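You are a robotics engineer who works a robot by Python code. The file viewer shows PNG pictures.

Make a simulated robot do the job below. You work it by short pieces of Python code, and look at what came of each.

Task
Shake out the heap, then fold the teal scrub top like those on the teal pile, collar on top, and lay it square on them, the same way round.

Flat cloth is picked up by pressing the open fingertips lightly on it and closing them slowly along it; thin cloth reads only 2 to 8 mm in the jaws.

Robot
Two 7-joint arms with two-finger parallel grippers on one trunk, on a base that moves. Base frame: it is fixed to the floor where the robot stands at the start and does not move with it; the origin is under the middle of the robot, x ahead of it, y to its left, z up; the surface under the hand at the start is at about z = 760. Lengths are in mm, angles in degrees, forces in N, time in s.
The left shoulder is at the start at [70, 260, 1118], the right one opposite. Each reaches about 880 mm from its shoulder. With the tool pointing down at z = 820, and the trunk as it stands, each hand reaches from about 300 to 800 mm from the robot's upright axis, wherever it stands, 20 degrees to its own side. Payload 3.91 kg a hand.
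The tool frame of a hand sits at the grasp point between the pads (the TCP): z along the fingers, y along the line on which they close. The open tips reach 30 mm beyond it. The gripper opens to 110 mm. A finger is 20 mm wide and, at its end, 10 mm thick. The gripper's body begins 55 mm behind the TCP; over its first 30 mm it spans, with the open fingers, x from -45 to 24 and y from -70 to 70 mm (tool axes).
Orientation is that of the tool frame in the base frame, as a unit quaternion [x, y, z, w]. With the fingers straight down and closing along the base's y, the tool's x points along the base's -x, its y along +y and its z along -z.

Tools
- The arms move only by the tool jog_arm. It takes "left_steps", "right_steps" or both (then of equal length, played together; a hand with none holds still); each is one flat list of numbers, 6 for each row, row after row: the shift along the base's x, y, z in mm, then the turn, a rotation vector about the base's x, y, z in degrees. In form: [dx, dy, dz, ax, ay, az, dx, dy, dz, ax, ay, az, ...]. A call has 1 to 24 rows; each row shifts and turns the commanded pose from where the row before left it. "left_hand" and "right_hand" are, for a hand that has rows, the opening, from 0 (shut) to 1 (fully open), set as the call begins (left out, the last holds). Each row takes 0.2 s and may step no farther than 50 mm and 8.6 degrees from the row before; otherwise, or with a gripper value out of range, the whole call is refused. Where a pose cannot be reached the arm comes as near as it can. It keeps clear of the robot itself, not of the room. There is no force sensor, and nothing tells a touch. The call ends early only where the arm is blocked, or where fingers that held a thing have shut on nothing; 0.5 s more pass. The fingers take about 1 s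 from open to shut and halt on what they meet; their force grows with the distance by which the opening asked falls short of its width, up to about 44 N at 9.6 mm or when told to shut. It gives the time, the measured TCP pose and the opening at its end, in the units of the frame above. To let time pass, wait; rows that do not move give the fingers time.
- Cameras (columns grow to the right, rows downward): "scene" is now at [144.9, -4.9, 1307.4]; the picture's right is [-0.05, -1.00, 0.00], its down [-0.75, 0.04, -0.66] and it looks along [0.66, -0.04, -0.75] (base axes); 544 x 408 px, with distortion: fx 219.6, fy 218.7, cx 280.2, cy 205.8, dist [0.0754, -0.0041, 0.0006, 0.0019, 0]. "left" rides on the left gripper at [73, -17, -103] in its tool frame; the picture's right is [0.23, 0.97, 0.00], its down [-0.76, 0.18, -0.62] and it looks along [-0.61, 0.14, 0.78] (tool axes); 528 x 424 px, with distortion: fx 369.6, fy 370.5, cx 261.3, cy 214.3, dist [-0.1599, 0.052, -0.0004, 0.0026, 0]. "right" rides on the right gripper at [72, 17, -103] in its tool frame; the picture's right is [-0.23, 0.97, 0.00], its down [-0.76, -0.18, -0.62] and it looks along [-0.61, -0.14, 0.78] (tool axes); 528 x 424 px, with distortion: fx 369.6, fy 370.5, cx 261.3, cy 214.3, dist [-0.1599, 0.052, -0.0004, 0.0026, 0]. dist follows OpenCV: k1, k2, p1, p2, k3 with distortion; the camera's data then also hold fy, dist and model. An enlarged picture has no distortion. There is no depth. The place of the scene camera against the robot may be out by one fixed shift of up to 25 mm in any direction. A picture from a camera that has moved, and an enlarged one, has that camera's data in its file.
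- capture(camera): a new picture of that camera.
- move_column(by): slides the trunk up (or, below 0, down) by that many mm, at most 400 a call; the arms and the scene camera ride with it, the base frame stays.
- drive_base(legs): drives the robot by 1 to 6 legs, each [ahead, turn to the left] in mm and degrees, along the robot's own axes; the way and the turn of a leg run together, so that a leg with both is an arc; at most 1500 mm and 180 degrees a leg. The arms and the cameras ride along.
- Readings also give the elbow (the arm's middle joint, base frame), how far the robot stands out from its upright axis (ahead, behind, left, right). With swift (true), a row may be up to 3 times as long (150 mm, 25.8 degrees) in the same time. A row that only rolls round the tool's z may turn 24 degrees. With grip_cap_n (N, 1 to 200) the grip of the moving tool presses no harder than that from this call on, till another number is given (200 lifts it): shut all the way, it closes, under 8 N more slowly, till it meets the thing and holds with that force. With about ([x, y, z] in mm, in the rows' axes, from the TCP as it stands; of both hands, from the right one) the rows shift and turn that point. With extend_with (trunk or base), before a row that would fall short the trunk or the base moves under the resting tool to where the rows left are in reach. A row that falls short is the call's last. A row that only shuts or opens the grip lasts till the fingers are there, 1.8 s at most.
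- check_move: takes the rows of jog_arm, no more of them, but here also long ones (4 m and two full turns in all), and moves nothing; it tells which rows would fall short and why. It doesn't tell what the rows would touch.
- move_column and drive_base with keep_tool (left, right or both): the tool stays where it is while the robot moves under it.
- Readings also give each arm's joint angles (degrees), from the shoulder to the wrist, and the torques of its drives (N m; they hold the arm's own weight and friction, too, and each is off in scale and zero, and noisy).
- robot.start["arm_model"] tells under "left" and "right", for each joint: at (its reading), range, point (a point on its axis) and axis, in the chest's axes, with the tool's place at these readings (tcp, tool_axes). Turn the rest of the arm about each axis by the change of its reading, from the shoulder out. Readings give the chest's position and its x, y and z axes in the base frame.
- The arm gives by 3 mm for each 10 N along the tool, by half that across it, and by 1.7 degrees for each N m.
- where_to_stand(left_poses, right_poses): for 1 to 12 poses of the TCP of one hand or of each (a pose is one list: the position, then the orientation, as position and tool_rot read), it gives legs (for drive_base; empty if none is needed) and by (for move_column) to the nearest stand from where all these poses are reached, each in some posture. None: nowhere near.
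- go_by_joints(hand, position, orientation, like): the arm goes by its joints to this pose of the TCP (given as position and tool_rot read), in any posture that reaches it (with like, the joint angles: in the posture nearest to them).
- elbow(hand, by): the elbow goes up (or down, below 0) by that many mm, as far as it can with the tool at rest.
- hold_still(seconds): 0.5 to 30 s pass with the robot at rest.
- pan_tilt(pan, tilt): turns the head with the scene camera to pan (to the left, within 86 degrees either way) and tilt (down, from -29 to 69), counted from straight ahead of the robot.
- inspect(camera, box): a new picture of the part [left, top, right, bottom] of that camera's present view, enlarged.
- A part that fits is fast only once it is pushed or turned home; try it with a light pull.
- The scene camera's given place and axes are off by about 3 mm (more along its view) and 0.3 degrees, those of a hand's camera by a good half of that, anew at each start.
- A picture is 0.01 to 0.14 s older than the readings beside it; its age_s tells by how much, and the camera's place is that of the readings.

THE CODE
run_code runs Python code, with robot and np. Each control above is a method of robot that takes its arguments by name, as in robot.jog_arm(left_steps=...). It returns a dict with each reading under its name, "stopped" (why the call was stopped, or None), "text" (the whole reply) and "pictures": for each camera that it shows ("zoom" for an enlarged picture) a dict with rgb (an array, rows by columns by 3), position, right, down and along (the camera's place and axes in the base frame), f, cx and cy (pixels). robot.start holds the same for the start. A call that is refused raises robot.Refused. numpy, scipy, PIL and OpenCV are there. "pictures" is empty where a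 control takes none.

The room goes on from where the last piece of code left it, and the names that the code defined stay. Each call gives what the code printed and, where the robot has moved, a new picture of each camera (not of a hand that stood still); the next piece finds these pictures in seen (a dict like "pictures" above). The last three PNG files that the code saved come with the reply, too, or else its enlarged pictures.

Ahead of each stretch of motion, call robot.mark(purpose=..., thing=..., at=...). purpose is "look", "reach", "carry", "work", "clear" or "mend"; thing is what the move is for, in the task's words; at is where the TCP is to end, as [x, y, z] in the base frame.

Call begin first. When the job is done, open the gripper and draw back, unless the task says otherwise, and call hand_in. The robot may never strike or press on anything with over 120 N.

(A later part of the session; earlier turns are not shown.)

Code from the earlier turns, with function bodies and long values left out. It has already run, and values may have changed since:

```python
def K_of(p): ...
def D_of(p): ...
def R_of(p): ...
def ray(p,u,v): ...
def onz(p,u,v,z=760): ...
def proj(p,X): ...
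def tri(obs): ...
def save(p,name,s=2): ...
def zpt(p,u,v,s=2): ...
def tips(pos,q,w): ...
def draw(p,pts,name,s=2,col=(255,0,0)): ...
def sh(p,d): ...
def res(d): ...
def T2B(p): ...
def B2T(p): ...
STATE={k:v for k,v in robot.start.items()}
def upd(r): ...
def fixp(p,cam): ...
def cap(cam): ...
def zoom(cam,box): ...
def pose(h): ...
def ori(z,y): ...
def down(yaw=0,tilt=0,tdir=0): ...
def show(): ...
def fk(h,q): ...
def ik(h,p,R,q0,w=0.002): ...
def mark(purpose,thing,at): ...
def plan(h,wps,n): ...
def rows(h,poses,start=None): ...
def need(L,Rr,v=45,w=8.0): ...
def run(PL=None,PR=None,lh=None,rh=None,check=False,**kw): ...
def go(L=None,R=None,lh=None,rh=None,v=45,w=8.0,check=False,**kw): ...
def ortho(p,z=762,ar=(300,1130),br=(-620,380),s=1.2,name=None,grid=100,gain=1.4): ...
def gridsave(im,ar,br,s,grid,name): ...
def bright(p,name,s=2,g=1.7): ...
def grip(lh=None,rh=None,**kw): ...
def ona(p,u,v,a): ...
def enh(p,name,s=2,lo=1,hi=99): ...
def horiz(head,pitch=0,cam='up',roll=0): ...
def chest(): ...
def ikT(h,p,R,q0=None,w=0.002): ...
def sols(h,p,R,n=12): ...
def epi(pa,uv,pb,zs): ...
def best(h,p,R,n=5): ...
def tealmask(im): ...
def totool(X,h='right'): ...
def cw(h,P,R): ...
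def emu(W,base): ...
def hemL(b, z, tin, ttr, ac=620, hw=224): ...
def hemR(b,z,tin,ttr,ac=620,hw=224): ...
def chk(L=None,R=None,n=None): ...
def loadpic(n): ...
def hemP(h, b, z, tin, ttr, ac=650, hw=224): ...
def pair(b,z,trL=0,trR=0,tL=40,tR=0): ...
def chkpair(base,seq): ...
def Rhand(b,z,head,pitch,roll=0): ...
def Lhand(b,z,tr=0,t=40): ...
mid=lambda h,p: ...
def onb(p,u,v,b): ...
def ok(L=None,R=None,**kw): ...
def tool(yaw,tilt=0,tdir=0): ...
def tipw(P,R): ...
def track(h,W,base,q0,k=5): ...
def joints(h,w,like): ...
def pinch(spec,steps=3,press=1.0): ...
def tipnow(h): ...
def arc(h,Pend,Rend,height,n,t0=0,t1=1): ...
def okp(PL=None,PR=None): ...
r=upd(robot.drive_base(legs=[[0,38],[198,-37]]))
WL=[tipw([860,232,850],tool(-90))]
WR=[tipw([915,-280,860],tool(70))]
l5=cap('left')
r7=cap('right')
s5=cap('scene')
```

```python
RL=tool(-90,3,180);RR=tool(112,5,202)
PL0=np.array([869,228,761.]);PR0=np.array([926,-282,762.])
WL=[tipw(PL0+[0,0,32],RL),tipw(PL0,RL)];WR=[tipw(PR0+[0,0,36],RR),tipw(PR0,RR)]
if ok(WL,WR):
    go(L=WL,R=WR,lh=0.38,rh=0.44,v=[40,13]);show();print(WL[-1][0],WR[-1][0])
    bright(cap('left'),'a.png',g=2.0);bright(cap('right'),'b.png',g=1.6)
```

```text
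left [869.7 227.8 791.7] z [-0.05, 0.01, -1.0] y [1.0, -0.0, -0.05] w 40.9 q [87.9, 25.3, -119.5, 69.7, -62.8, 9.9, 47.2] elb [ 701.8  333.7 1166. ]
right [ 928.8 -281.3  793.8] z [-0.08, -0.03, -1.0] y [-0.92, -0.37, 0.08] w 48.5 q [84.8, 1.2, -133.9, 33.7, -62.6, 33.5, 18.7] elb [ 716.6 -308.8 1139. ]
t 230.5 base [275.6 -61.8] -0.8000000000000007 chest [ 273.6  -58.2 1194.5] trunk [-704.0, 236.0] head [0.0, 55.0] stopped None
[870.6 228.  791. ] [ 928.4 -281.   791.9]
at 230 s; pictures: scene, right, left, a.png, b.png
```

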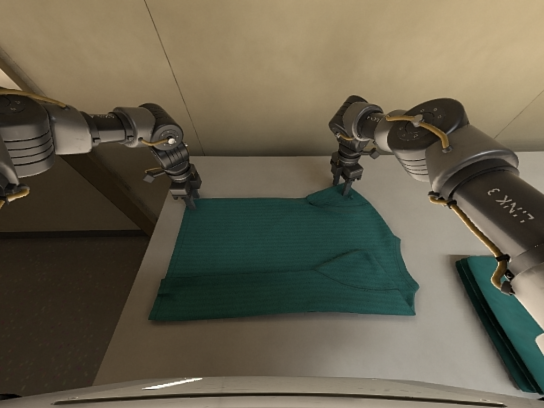

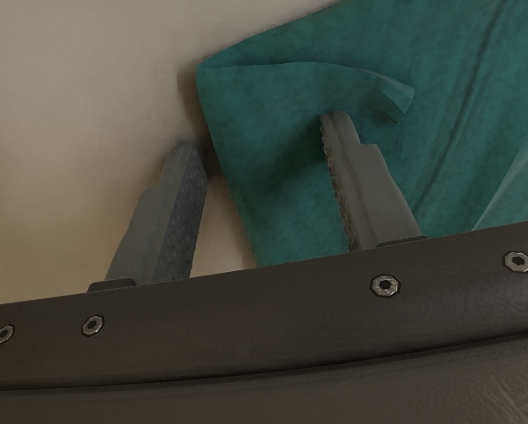

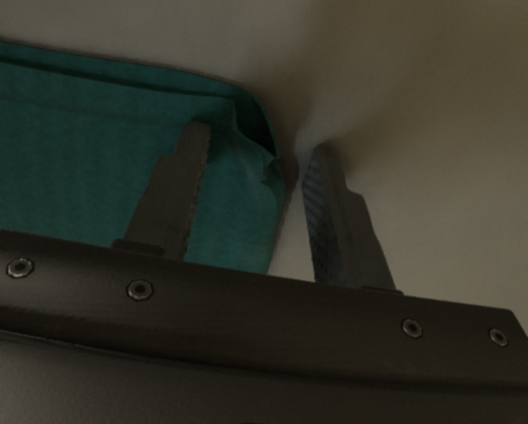

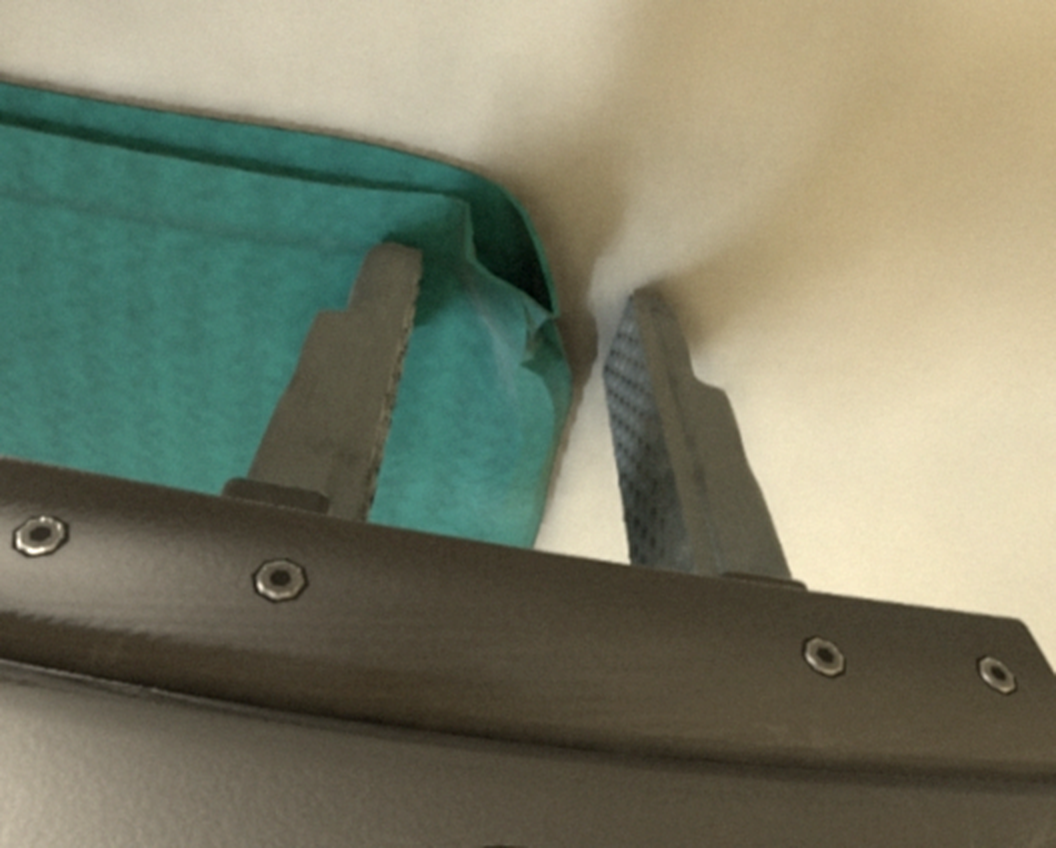

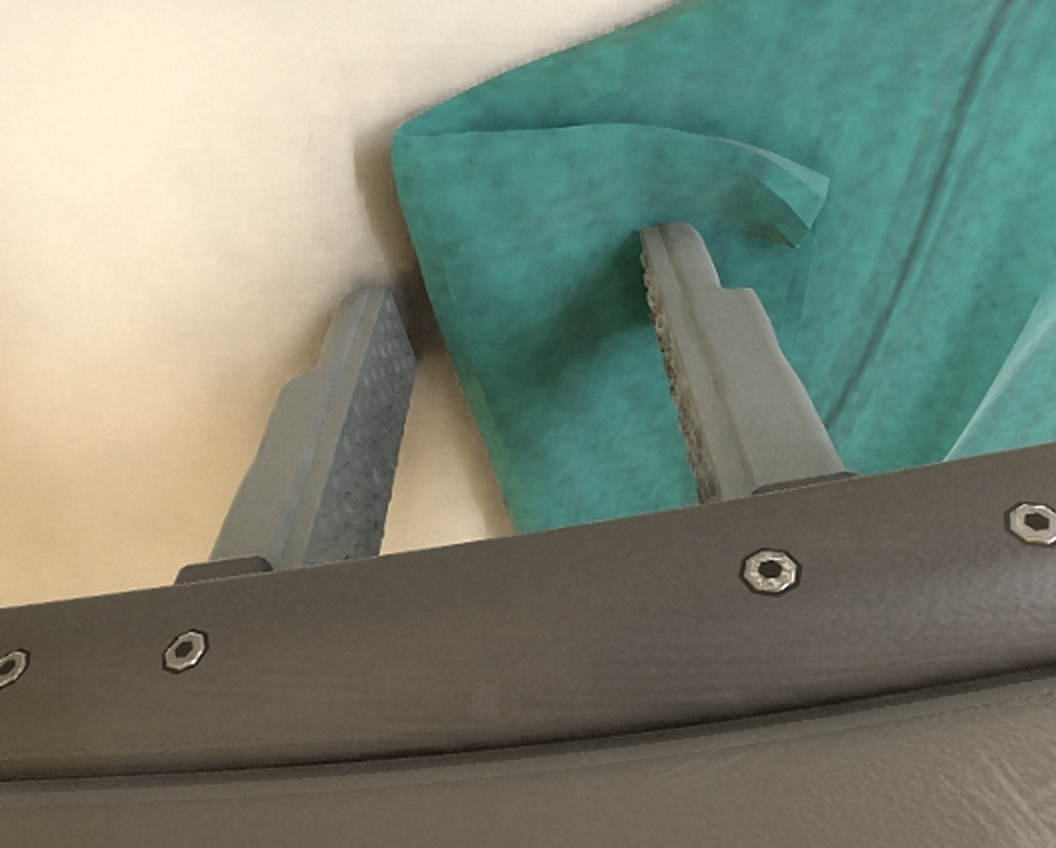

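```python
pinch({'left':([-1,0,0],5),'right':([-0.925,-0.378,0],8)});show()
bright(cap('left'),'b.png',g=2.0);bright(cap('right'),'c.png',g=1.6)
print(tipnow('left'),tipnow('right'))
if min(STATE['left_gripper_width'],STATE['right_gripper_width'])>2:
    PL=arc('left',[722,226,780],tool(-90,28,0),42,12);PR=arc('right',[662,-291,792],tool(72,28,-18),78,12)
    mark('work','fold the far side of the teal scrub top in',PR[-1][0])
    if okp(PL,PR):
        run(PL,PR);show();zz=zoom('scene',[130,170,440,330]);ortho(zz,z=770,ar=(450,900),br=(-460,300),s=1.5,name='a.png',grid=50,gain=1.6)
```

```text
left [852.8 226.9 792.2] z [-0.05, 0.0, -1.0] y [1.0, -0.0, -0.05] w 2.9 q [88.0, 27.7, -118.4, 75.4, -63.0, 7.2, 49.7] elb [ 695.5  348.7 1168. ]
right [ 910.  -288.5  794.3] z [-0.07, -0.03, -1.0] y [-0.92, -0.38, 0.08] w 3.6 q [86.7, 7.8, -126.4, 46.9, -63.7, 23.5, 21.7] elb [ 716.9 -350.8 1154. ]
t 233.8 base [275.6 -61.8] -0.8000000000000007 chest [ 273.5  -58.1 1194.3] trunk [-704.0, 236.0] head [0.0, 55.0] stopped None
[851.5 227.1 762.2] [ 907.8 -289.3  764.4]
left [708.8 226.9 804.2] z [0.46, -0.0, -0.89] y [0.89, -0.0, 0.46] w 2.9 q [83.2, 46.0, -120.2, 129.7, -56.8, -52.4, 74.8] elb [ 628.8  451.6 1146. ]
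right [ 648.4 -286.7  815.3] z [0.44, -0.14, -0.89] y [-0.84, 0.27, -0.47] w 3.6 q [93.7, -1.1, -146.6, 138.8, -75.5, -49.8, 161.9] elb [ 720.  -299.3 1193. ]
t 236.6 base [275.6 -61.8] -0.8000000000000007 chest [ 274.3  -57.7 1194.4] trunk [-704.0, 236.0] head [0.0, 55.0] stopped None
at 237 s; pictures: scene, right, left, b.png, c.png, a.png
```

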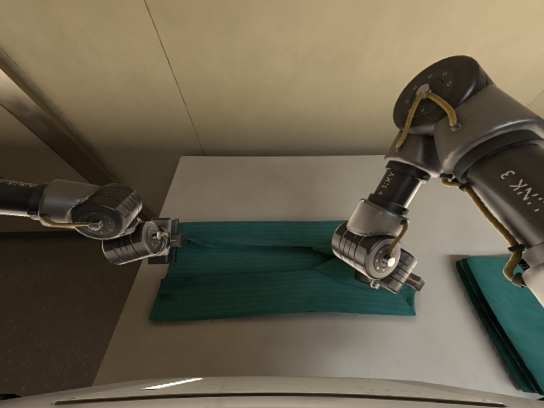

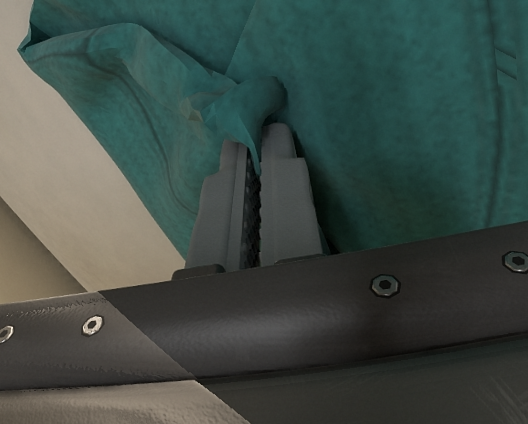

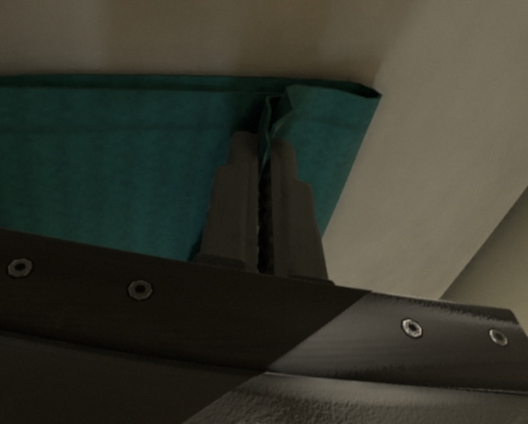

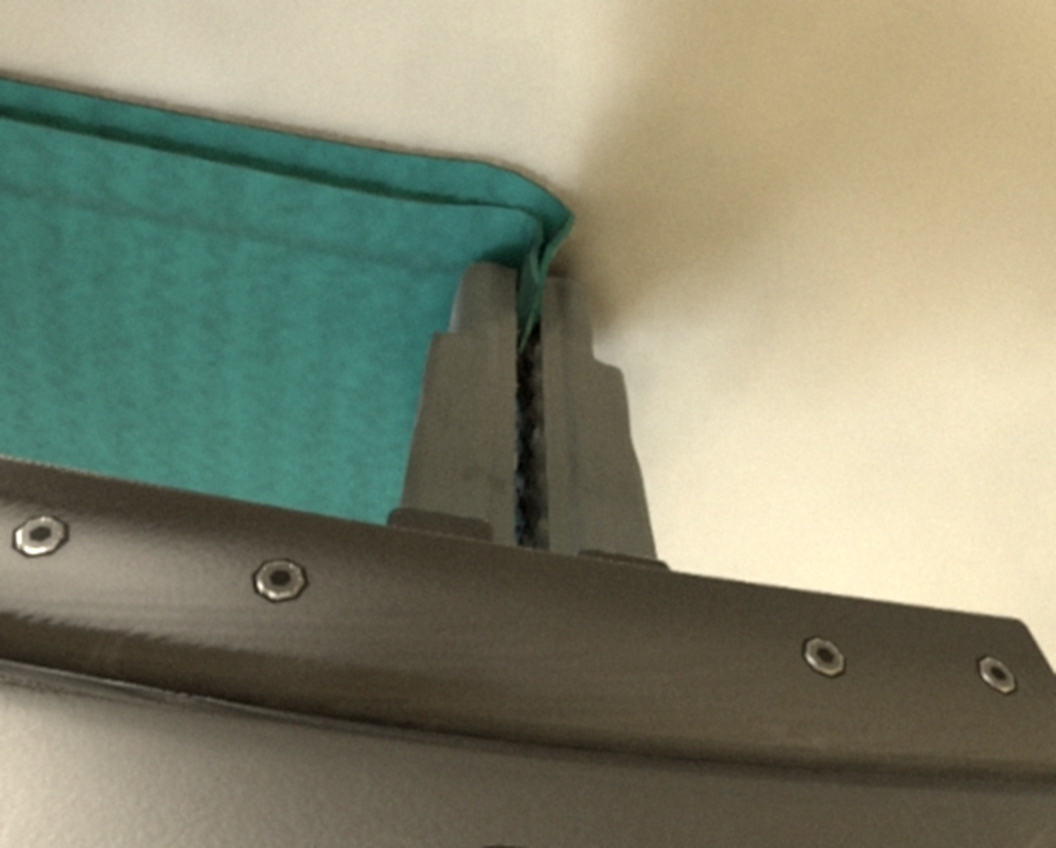

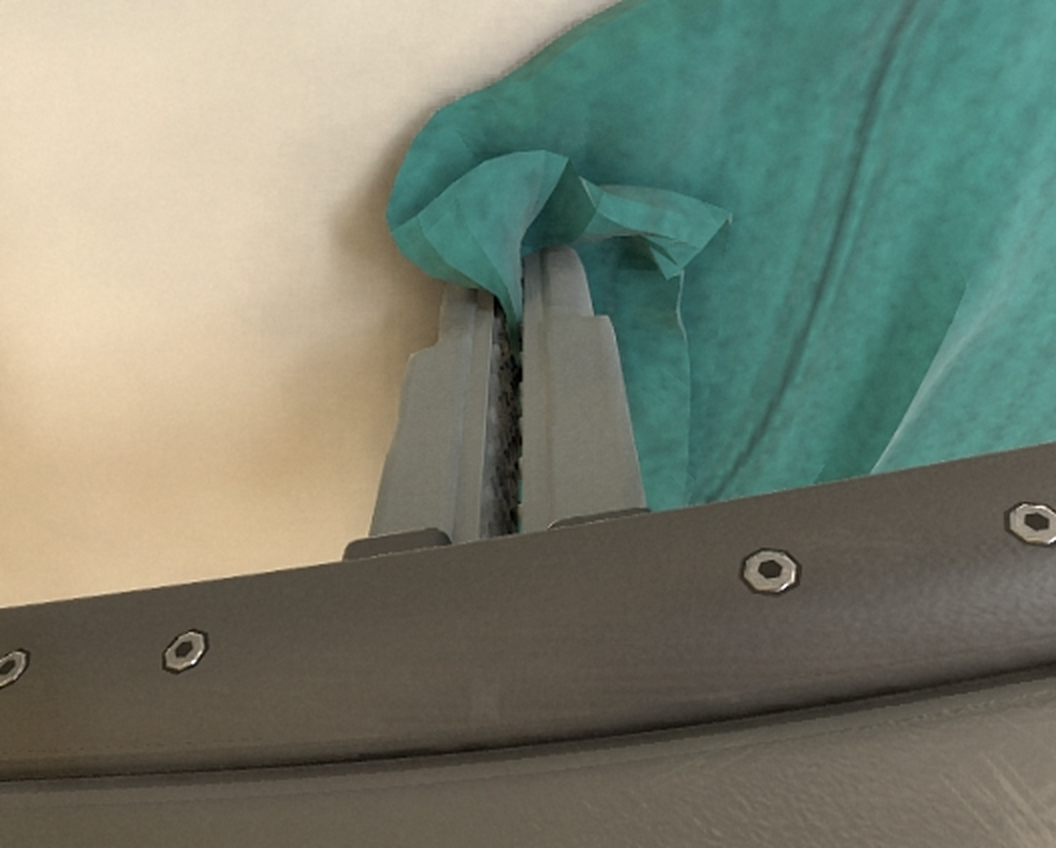

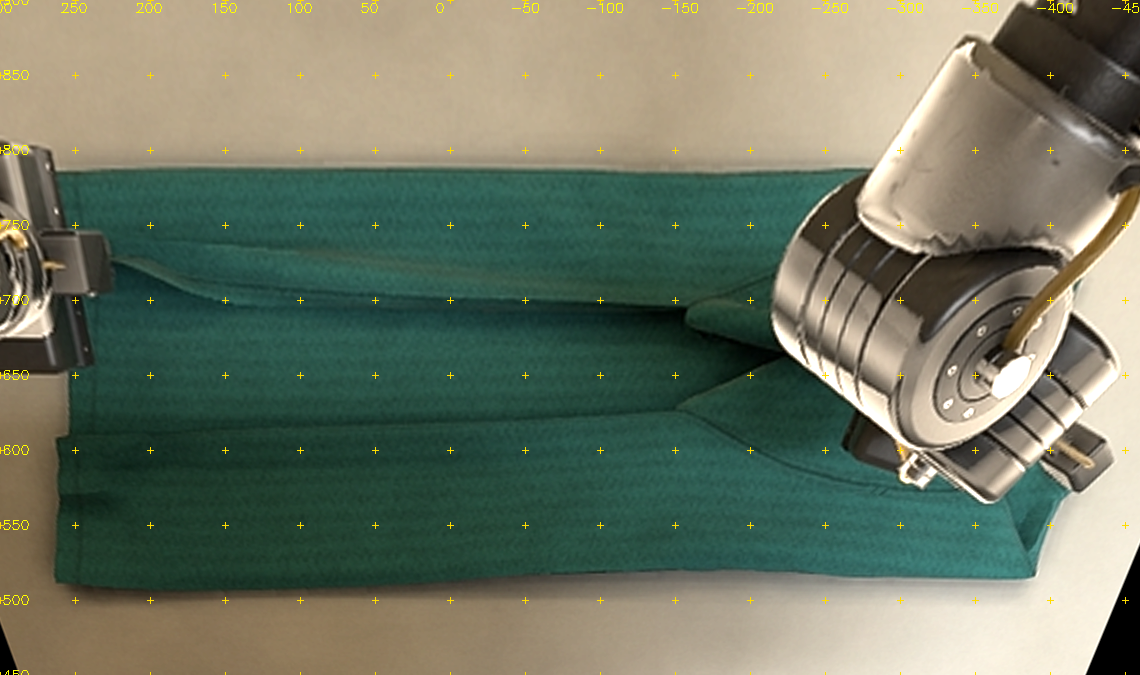

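```python
ortho(cap('right'),z=772,ar=(560,860),br=(-450,-180),s=3,name='a.png',grid=20,gain=1.8)
ortho(cap('left'),z=768,ar=(600,860),br=(100,300),s=3,name='b.png',grid=20,gain=2.5)
WL=[tipw([713,226,778],tool(-90,28,0)),tipw([678,226,779],tool(-90,20,0)),tipw([650,228,870],tool(-90,0,0))]
WR=[tipw([658,-291,790],tool(72,26,-18)),tipw([622,-282,792],tool(75,10,-18)),tipw([640,-280,870],tool(80,0,0))]
print(ok(WL,WR))
```

```text
True
at 237 s; pictures: scene, a.png, b.png
```

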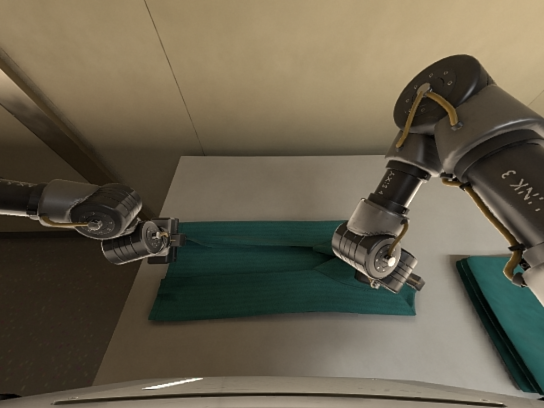

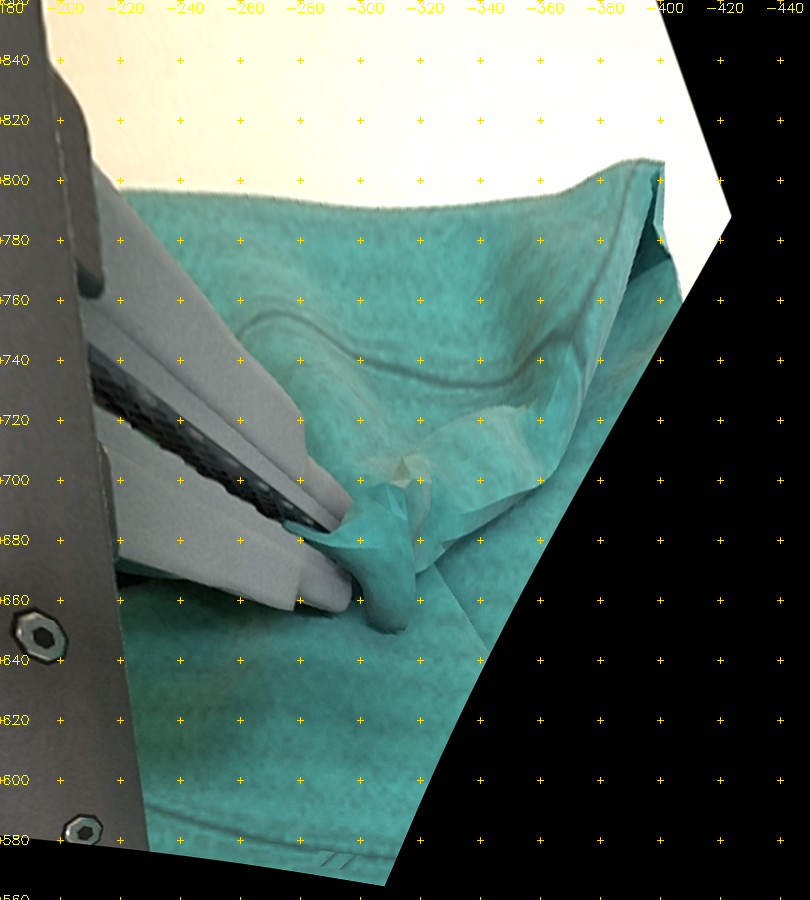

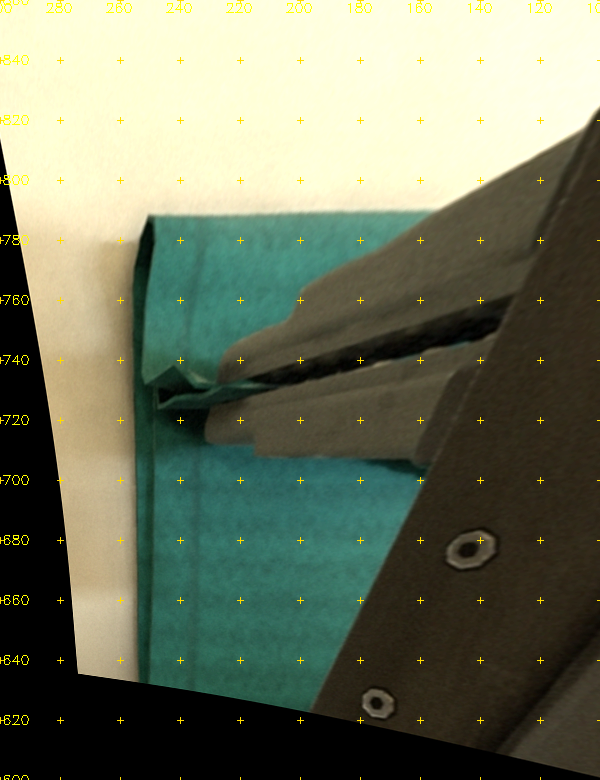

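```python
show()
p=cap('scene')
o=ortho(p,772,(380,950),(-480,340),1.3,'o1.png',50,1.0) if False else None
import inspect as _i
```

```text
left [708.8 226.9 804.2] z [0.46, -0.0, -0.89] y [0.89, -0.0, 0.46] w 2.9 q [83.2, 46.0, -120.2, 129.7, -56.8, -52.4, 74.8] elb [ 628.8  451.6 1146. ]
right [ 648.4 -286.7  815.3] z [0.44, -0.14, -0.89] y [-0.84, 0.27, -0.47] w 3.6 q [93.7, -1.1, -146.6, 138.8, -75.5, -49.8, 161.9] elb [ 720.  -299.3 1193. ]
t 236.6 base [275.6 -61.8] -0.8000000000000007 chest [ 274.3  -57.7 1194.4] trunk [-704.0, 236.0] head [0.0, 55.0] stopped None
at 237 s; pictures: none, as the robot has not moved
```

```python
p=cap('scene')
ortho(p,770,(380,950),(-480,340),1.3,'o1.png',50,1.3)
save(cap('right'),'r.png'); save(p,'s.png')
print(tipnow('left'),tipnow('right'))
```

```text
[722.7 226.9 777.6] [ 661.7 -291.   788.7]
at 237 s; pictures: o1.png, r.png, s.png
```

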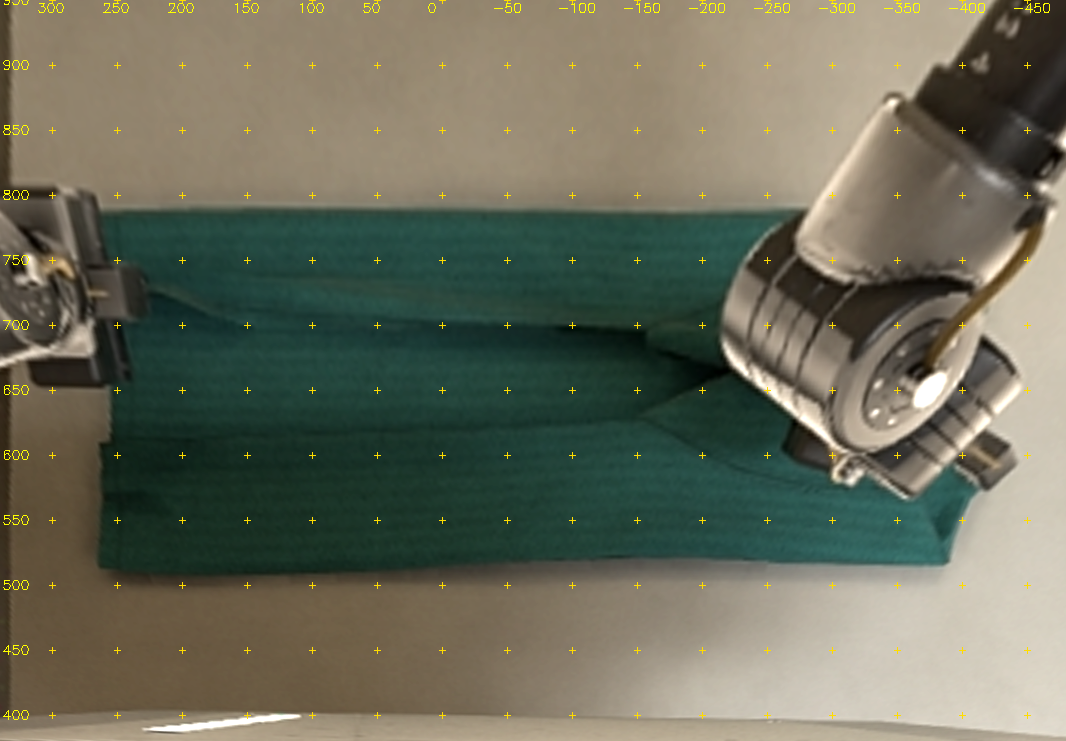

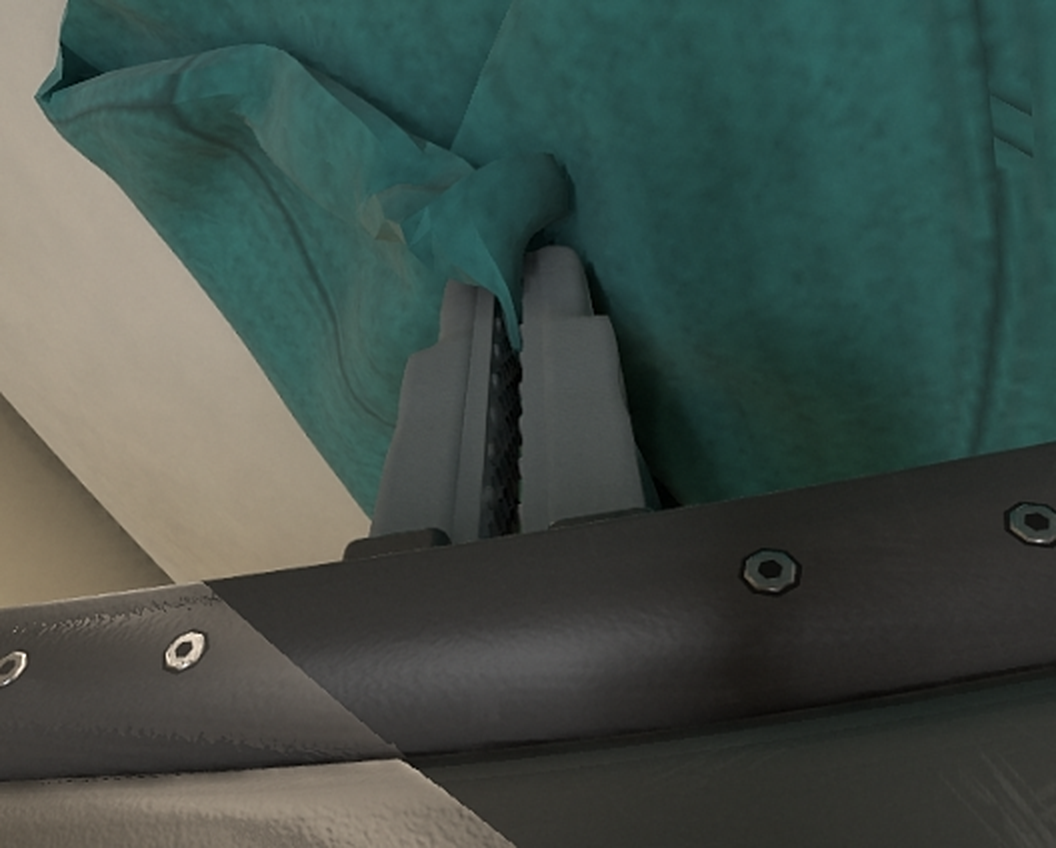

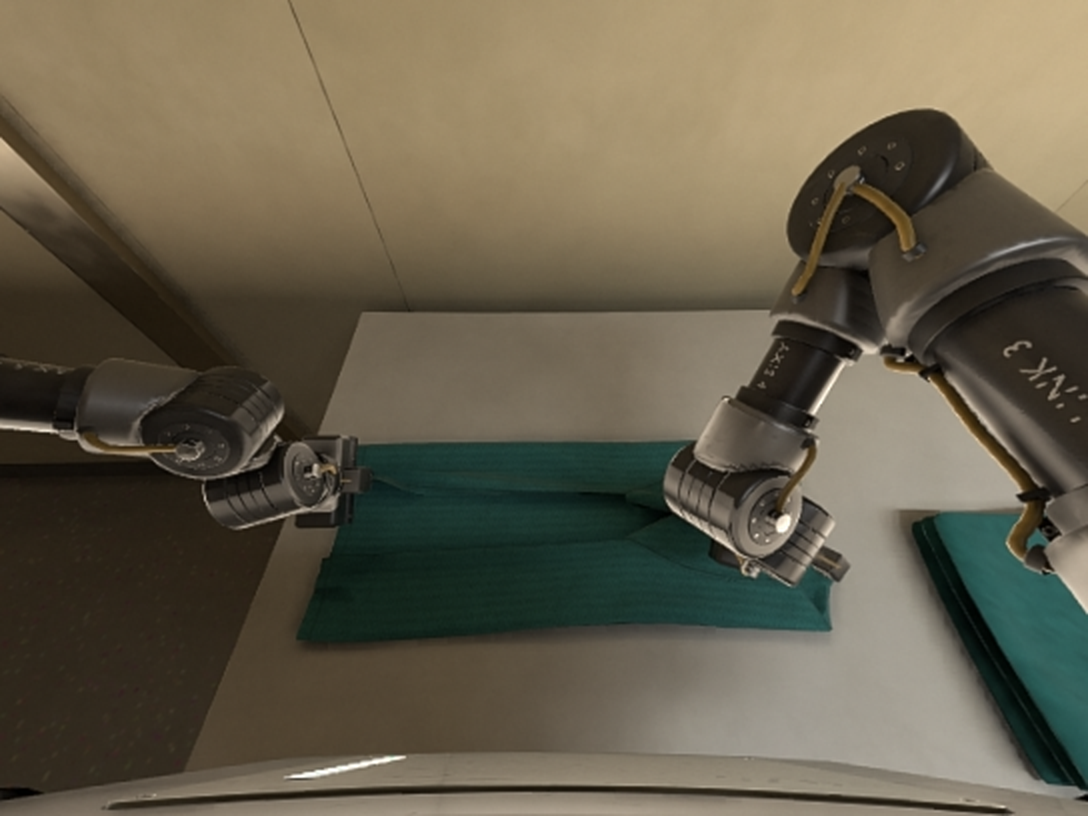

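```python
WL1=[tipw([712,226,778],tool(-90,27,0))]
WR1=[tipw([644,-291,790],tool(72,22,-18))]
if ok(WL1,WR1):
    mark('work','teal scrub top (far side fold)',WR1[0][0])
    go(WL1,WR1,v=10,w=3)
show()
p=cap('scene')
ortho(p,770,(380,950),(-480,340),1.3,'o1.png',50,1.3)
pr=cap('right');save(pr,'r.png')
ortho(pr,772,(560,860),(-480,-150),2.5,'o2.png',25,1.3)
```

```text
left [697.7 226.3 804.5] z [0.45, -0.0, -0.89] y [0.89, 0.0, 0.45] w 2.9 q [83.3, 45.7, -120.8, 131.5, -58.5, -53.0, 77.6] elb [ 630.1  449.8 1145. ]
right [ 633.3 -287.5  817.6] z [0.36, -0.12, -0.93] y [-0.88, 0.29, -0.38] w 3.6 q [94.8, 5.3, -142.4, 140.4, -71.0, -46.4, 152.3] elb [ 719.7 -340.  1201. ]
t 238.1 base [275.6 -61.8] -0.8000000000000007 chest [ 274.5  -57.7 1193.8] trunk [-704.0, 236.0] head [0.0, 55.0] stopped None
at 238 s; pictures: scene, right, left, o1.png, r.png, o2.png
```

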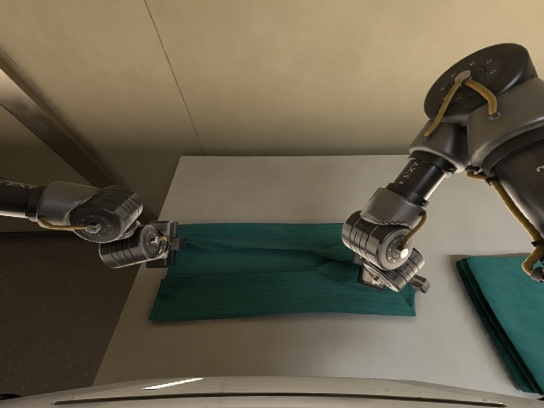

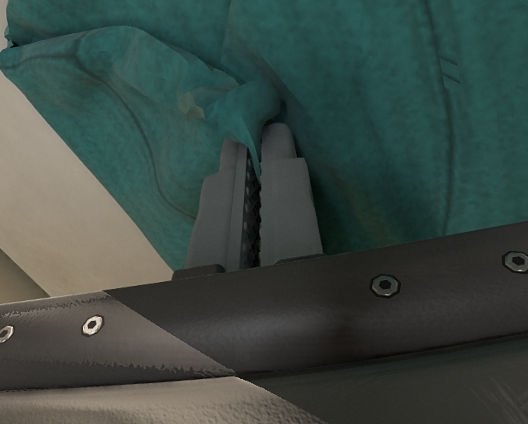

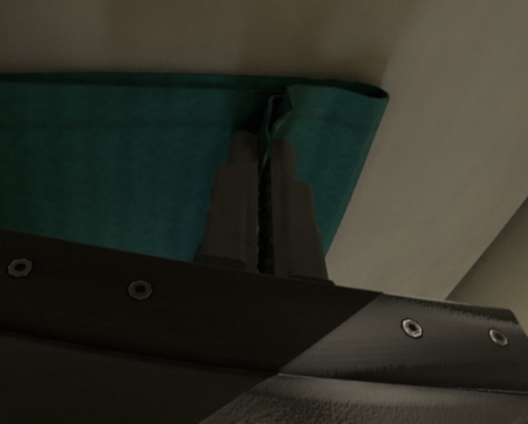

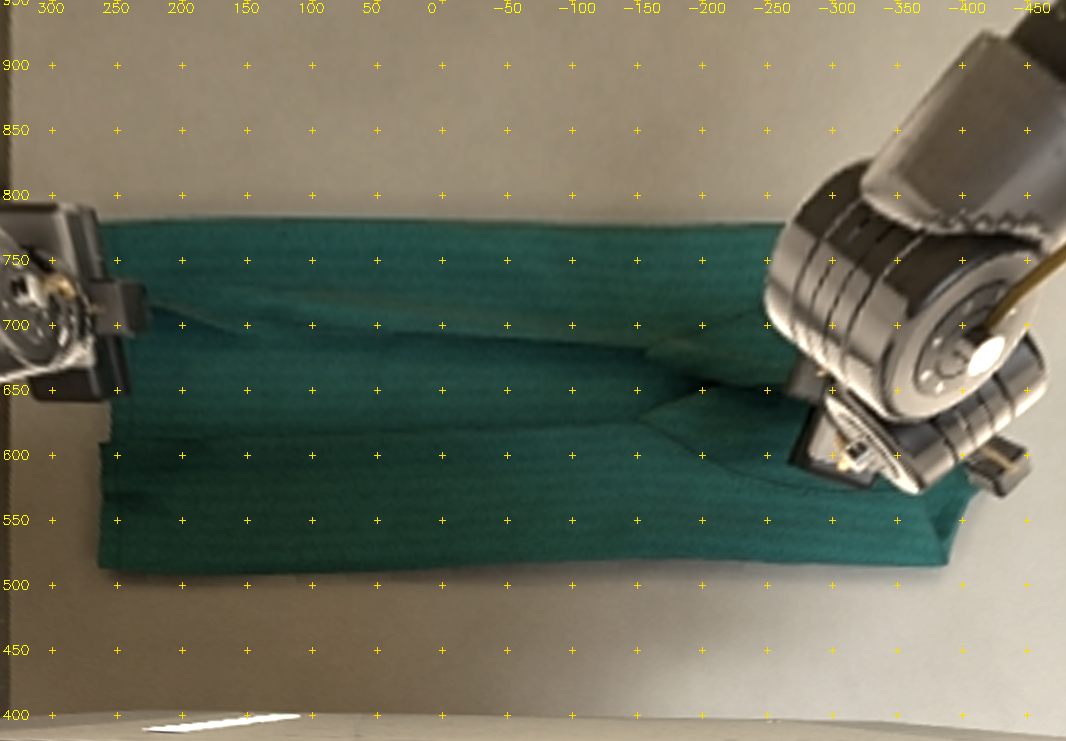

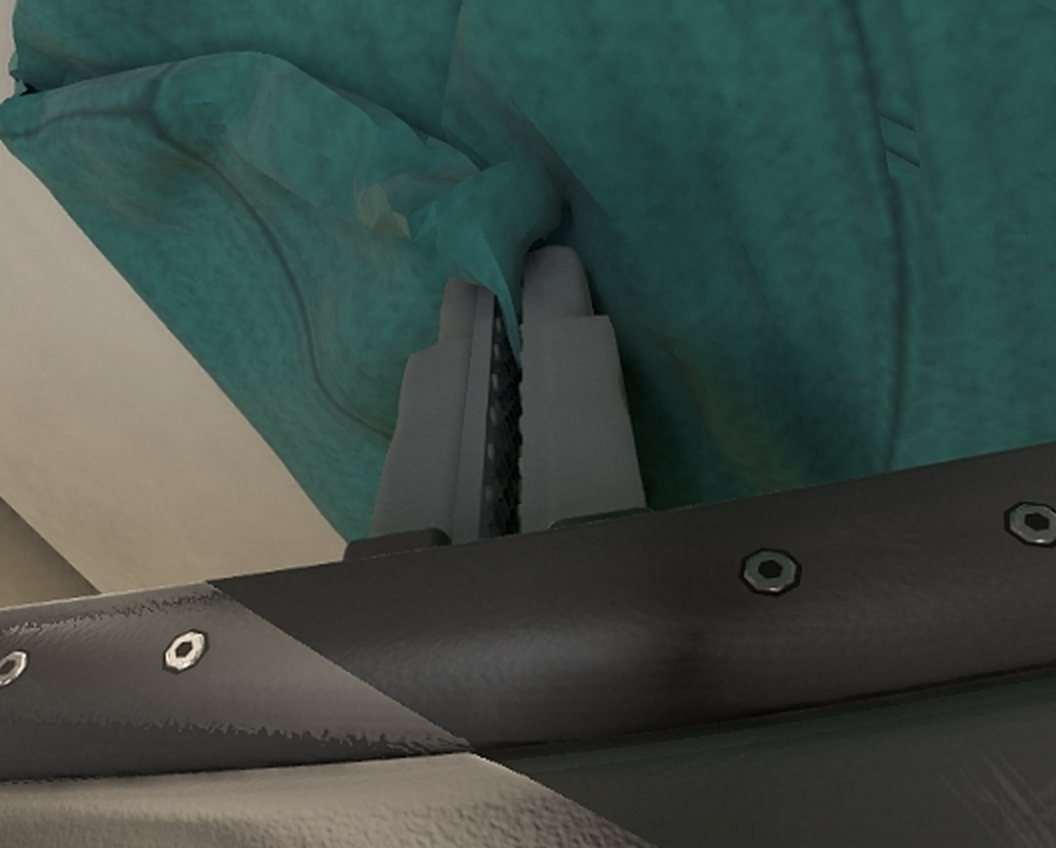

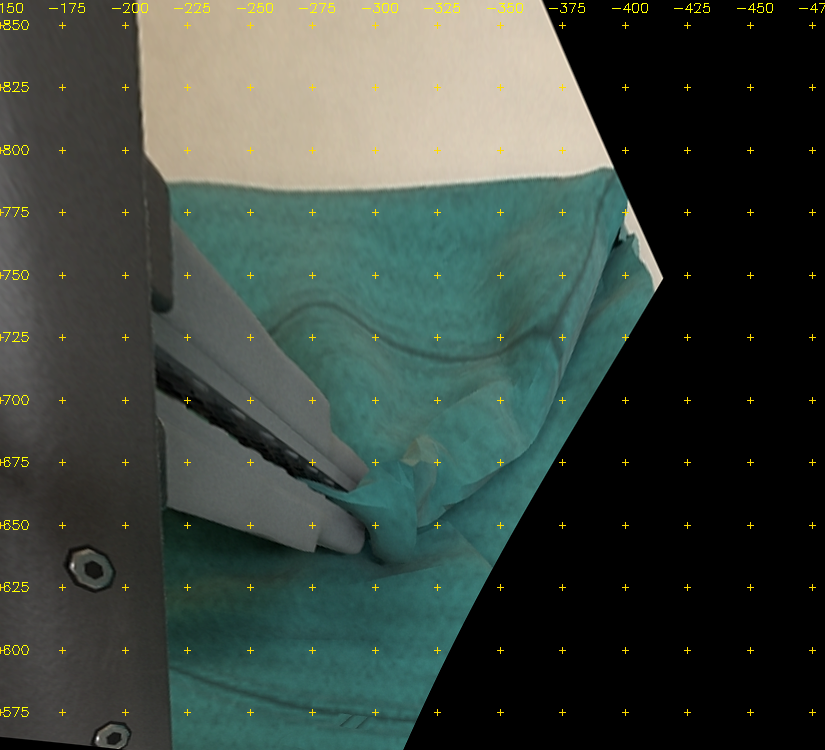

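```python
WL2=[tipw([676,226,779],tool(-90,20,0)),tipw([650,228,870],tool(-90,0,0))]
WR2=[tipw([618,-283,800],tool(75,8,-18)),tipw([640,-280,880],tool(80,0,0))]
if ok(WL2,WR2):
    mark('clear','teal scrub top (far side fold)',WR2[-1][0])
    grip(lh=0.2,rh=0.24)
    go(WL2[:1],WR2[:1],v=14,w=5)
    go(WL2[1:],WR2[1:],v=35,w=8)
show()
p=cap('scene')
ortho(p,770,(380,950),(-480,340),1.3,'o1.png',50,1.3)
pr=cap('right');save(pr,'r.png')
ortho(pr,772,(500,860),(-480,-150),2.5,'o2.png',25,1.3)
```

```text
left [649.6 229.4 899.5] z [-0.0, 0.01, -1.0] y [1.0, 0.0, -0.0] w 21.8 q [104.3, 44.8, -119.2, 136.7, -69.9, -6.4, 89.0] elb [ 633.4  445.  1251. ]
right [ 639.8 -280.2  910. ] z [0.0, -0.0, -1.0] y [-0.98, 0.17, 0.0] w 26.7 q [108.5, 29.0, -122.7, 137.9, -62.3, -5.6, 112.2] elb [ 670.  -484.6 1288. ]
t 241.4 base [275.5 -61.7] -0.8000000000000007 chest [ 274.5  -58.3 1194.5] trunk [-704.0, 236.0] head [0.0, 55.0] stopped None
at 241 s; pictures: scene, right, left, o1.png, r.png, o2.png
```

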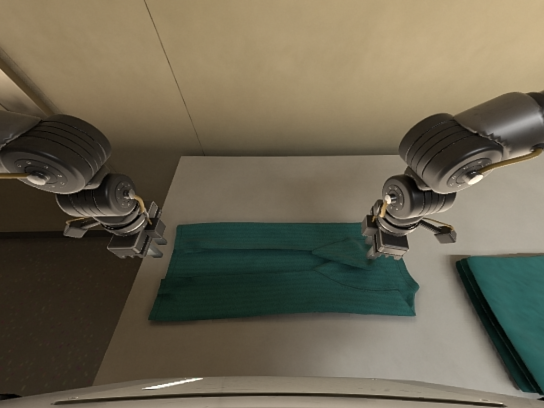

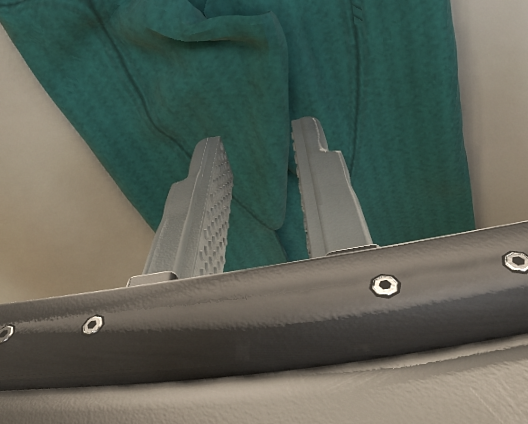

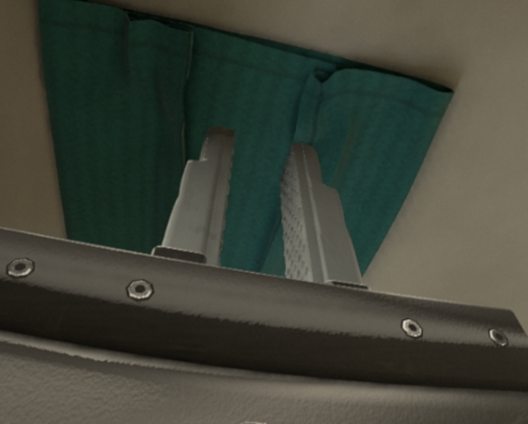

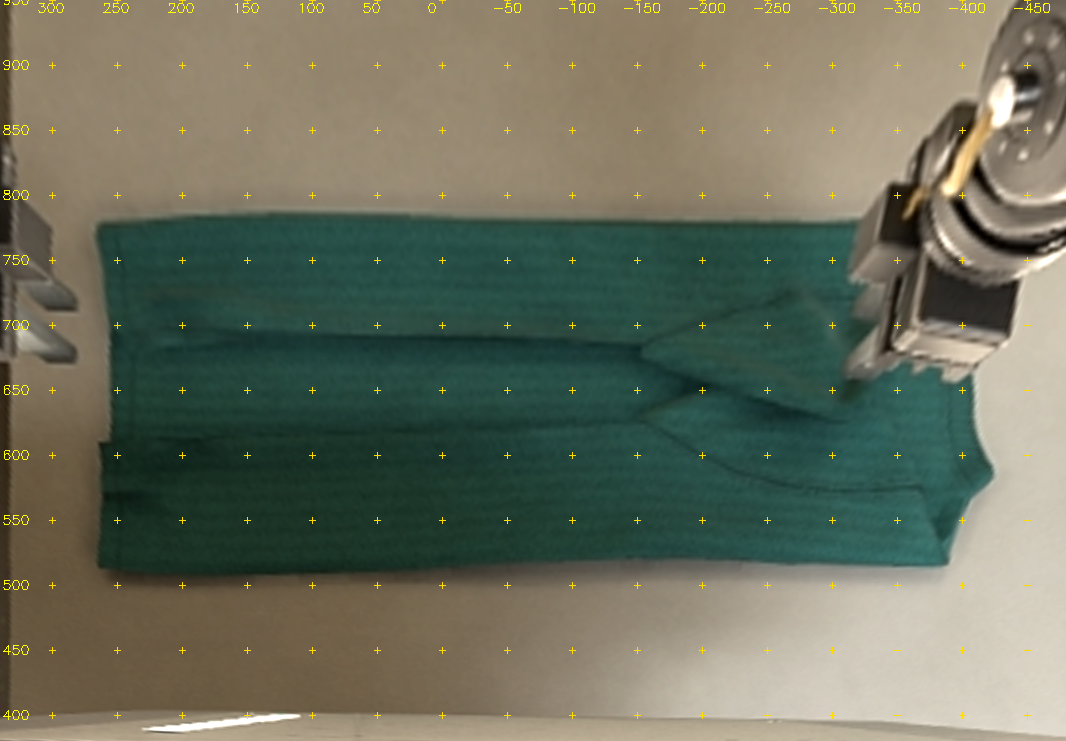

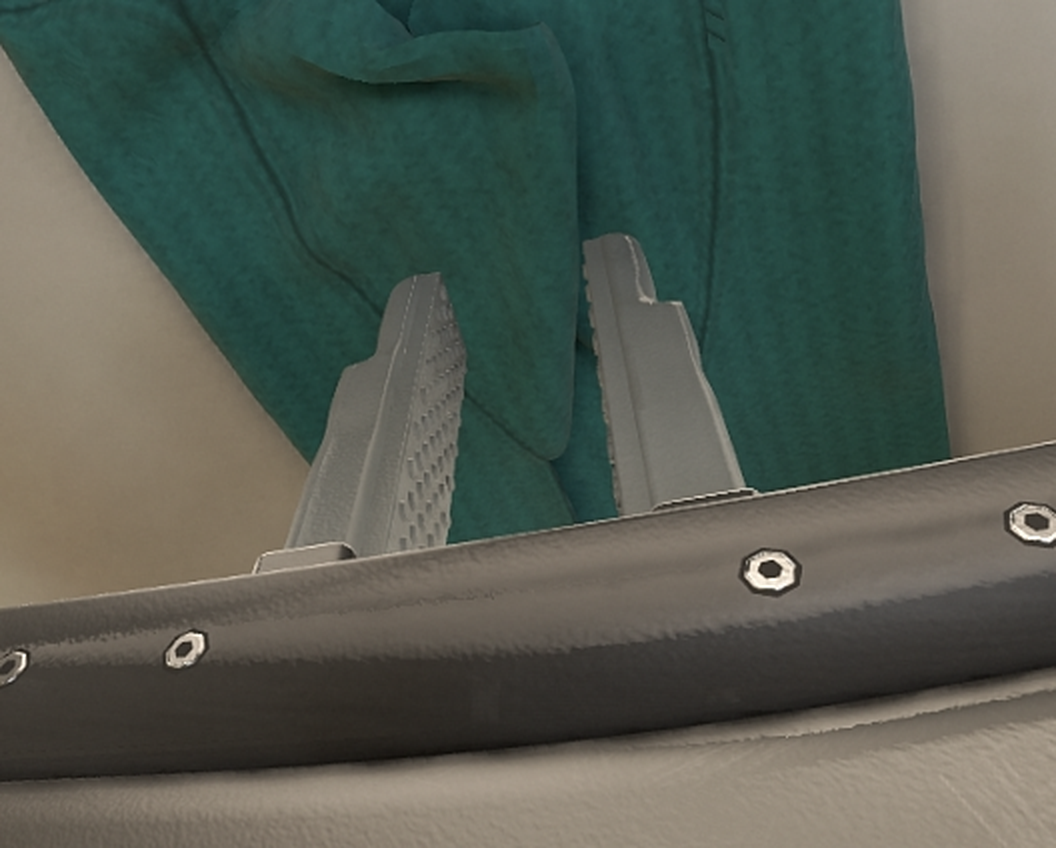

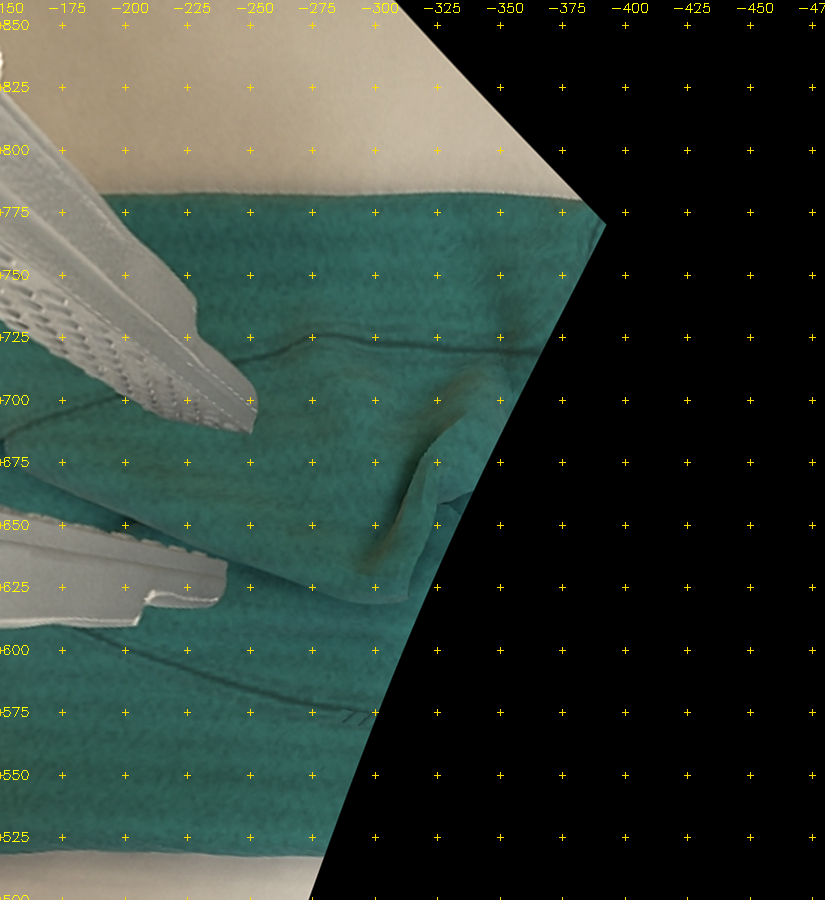

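```python
z=zoom('scene',[130,205,290,335]); save(z,'z1.png')
z2=zoom('scene',[290,205,450,335]); save(z2,'z2.png')
pl=cap('left'); ortho(pl,768,(480,820),(120,320),3,'o2.png',25,2.2)
```

```text
at 241 s; pictures: z1.png, z2.png, o2.png
```

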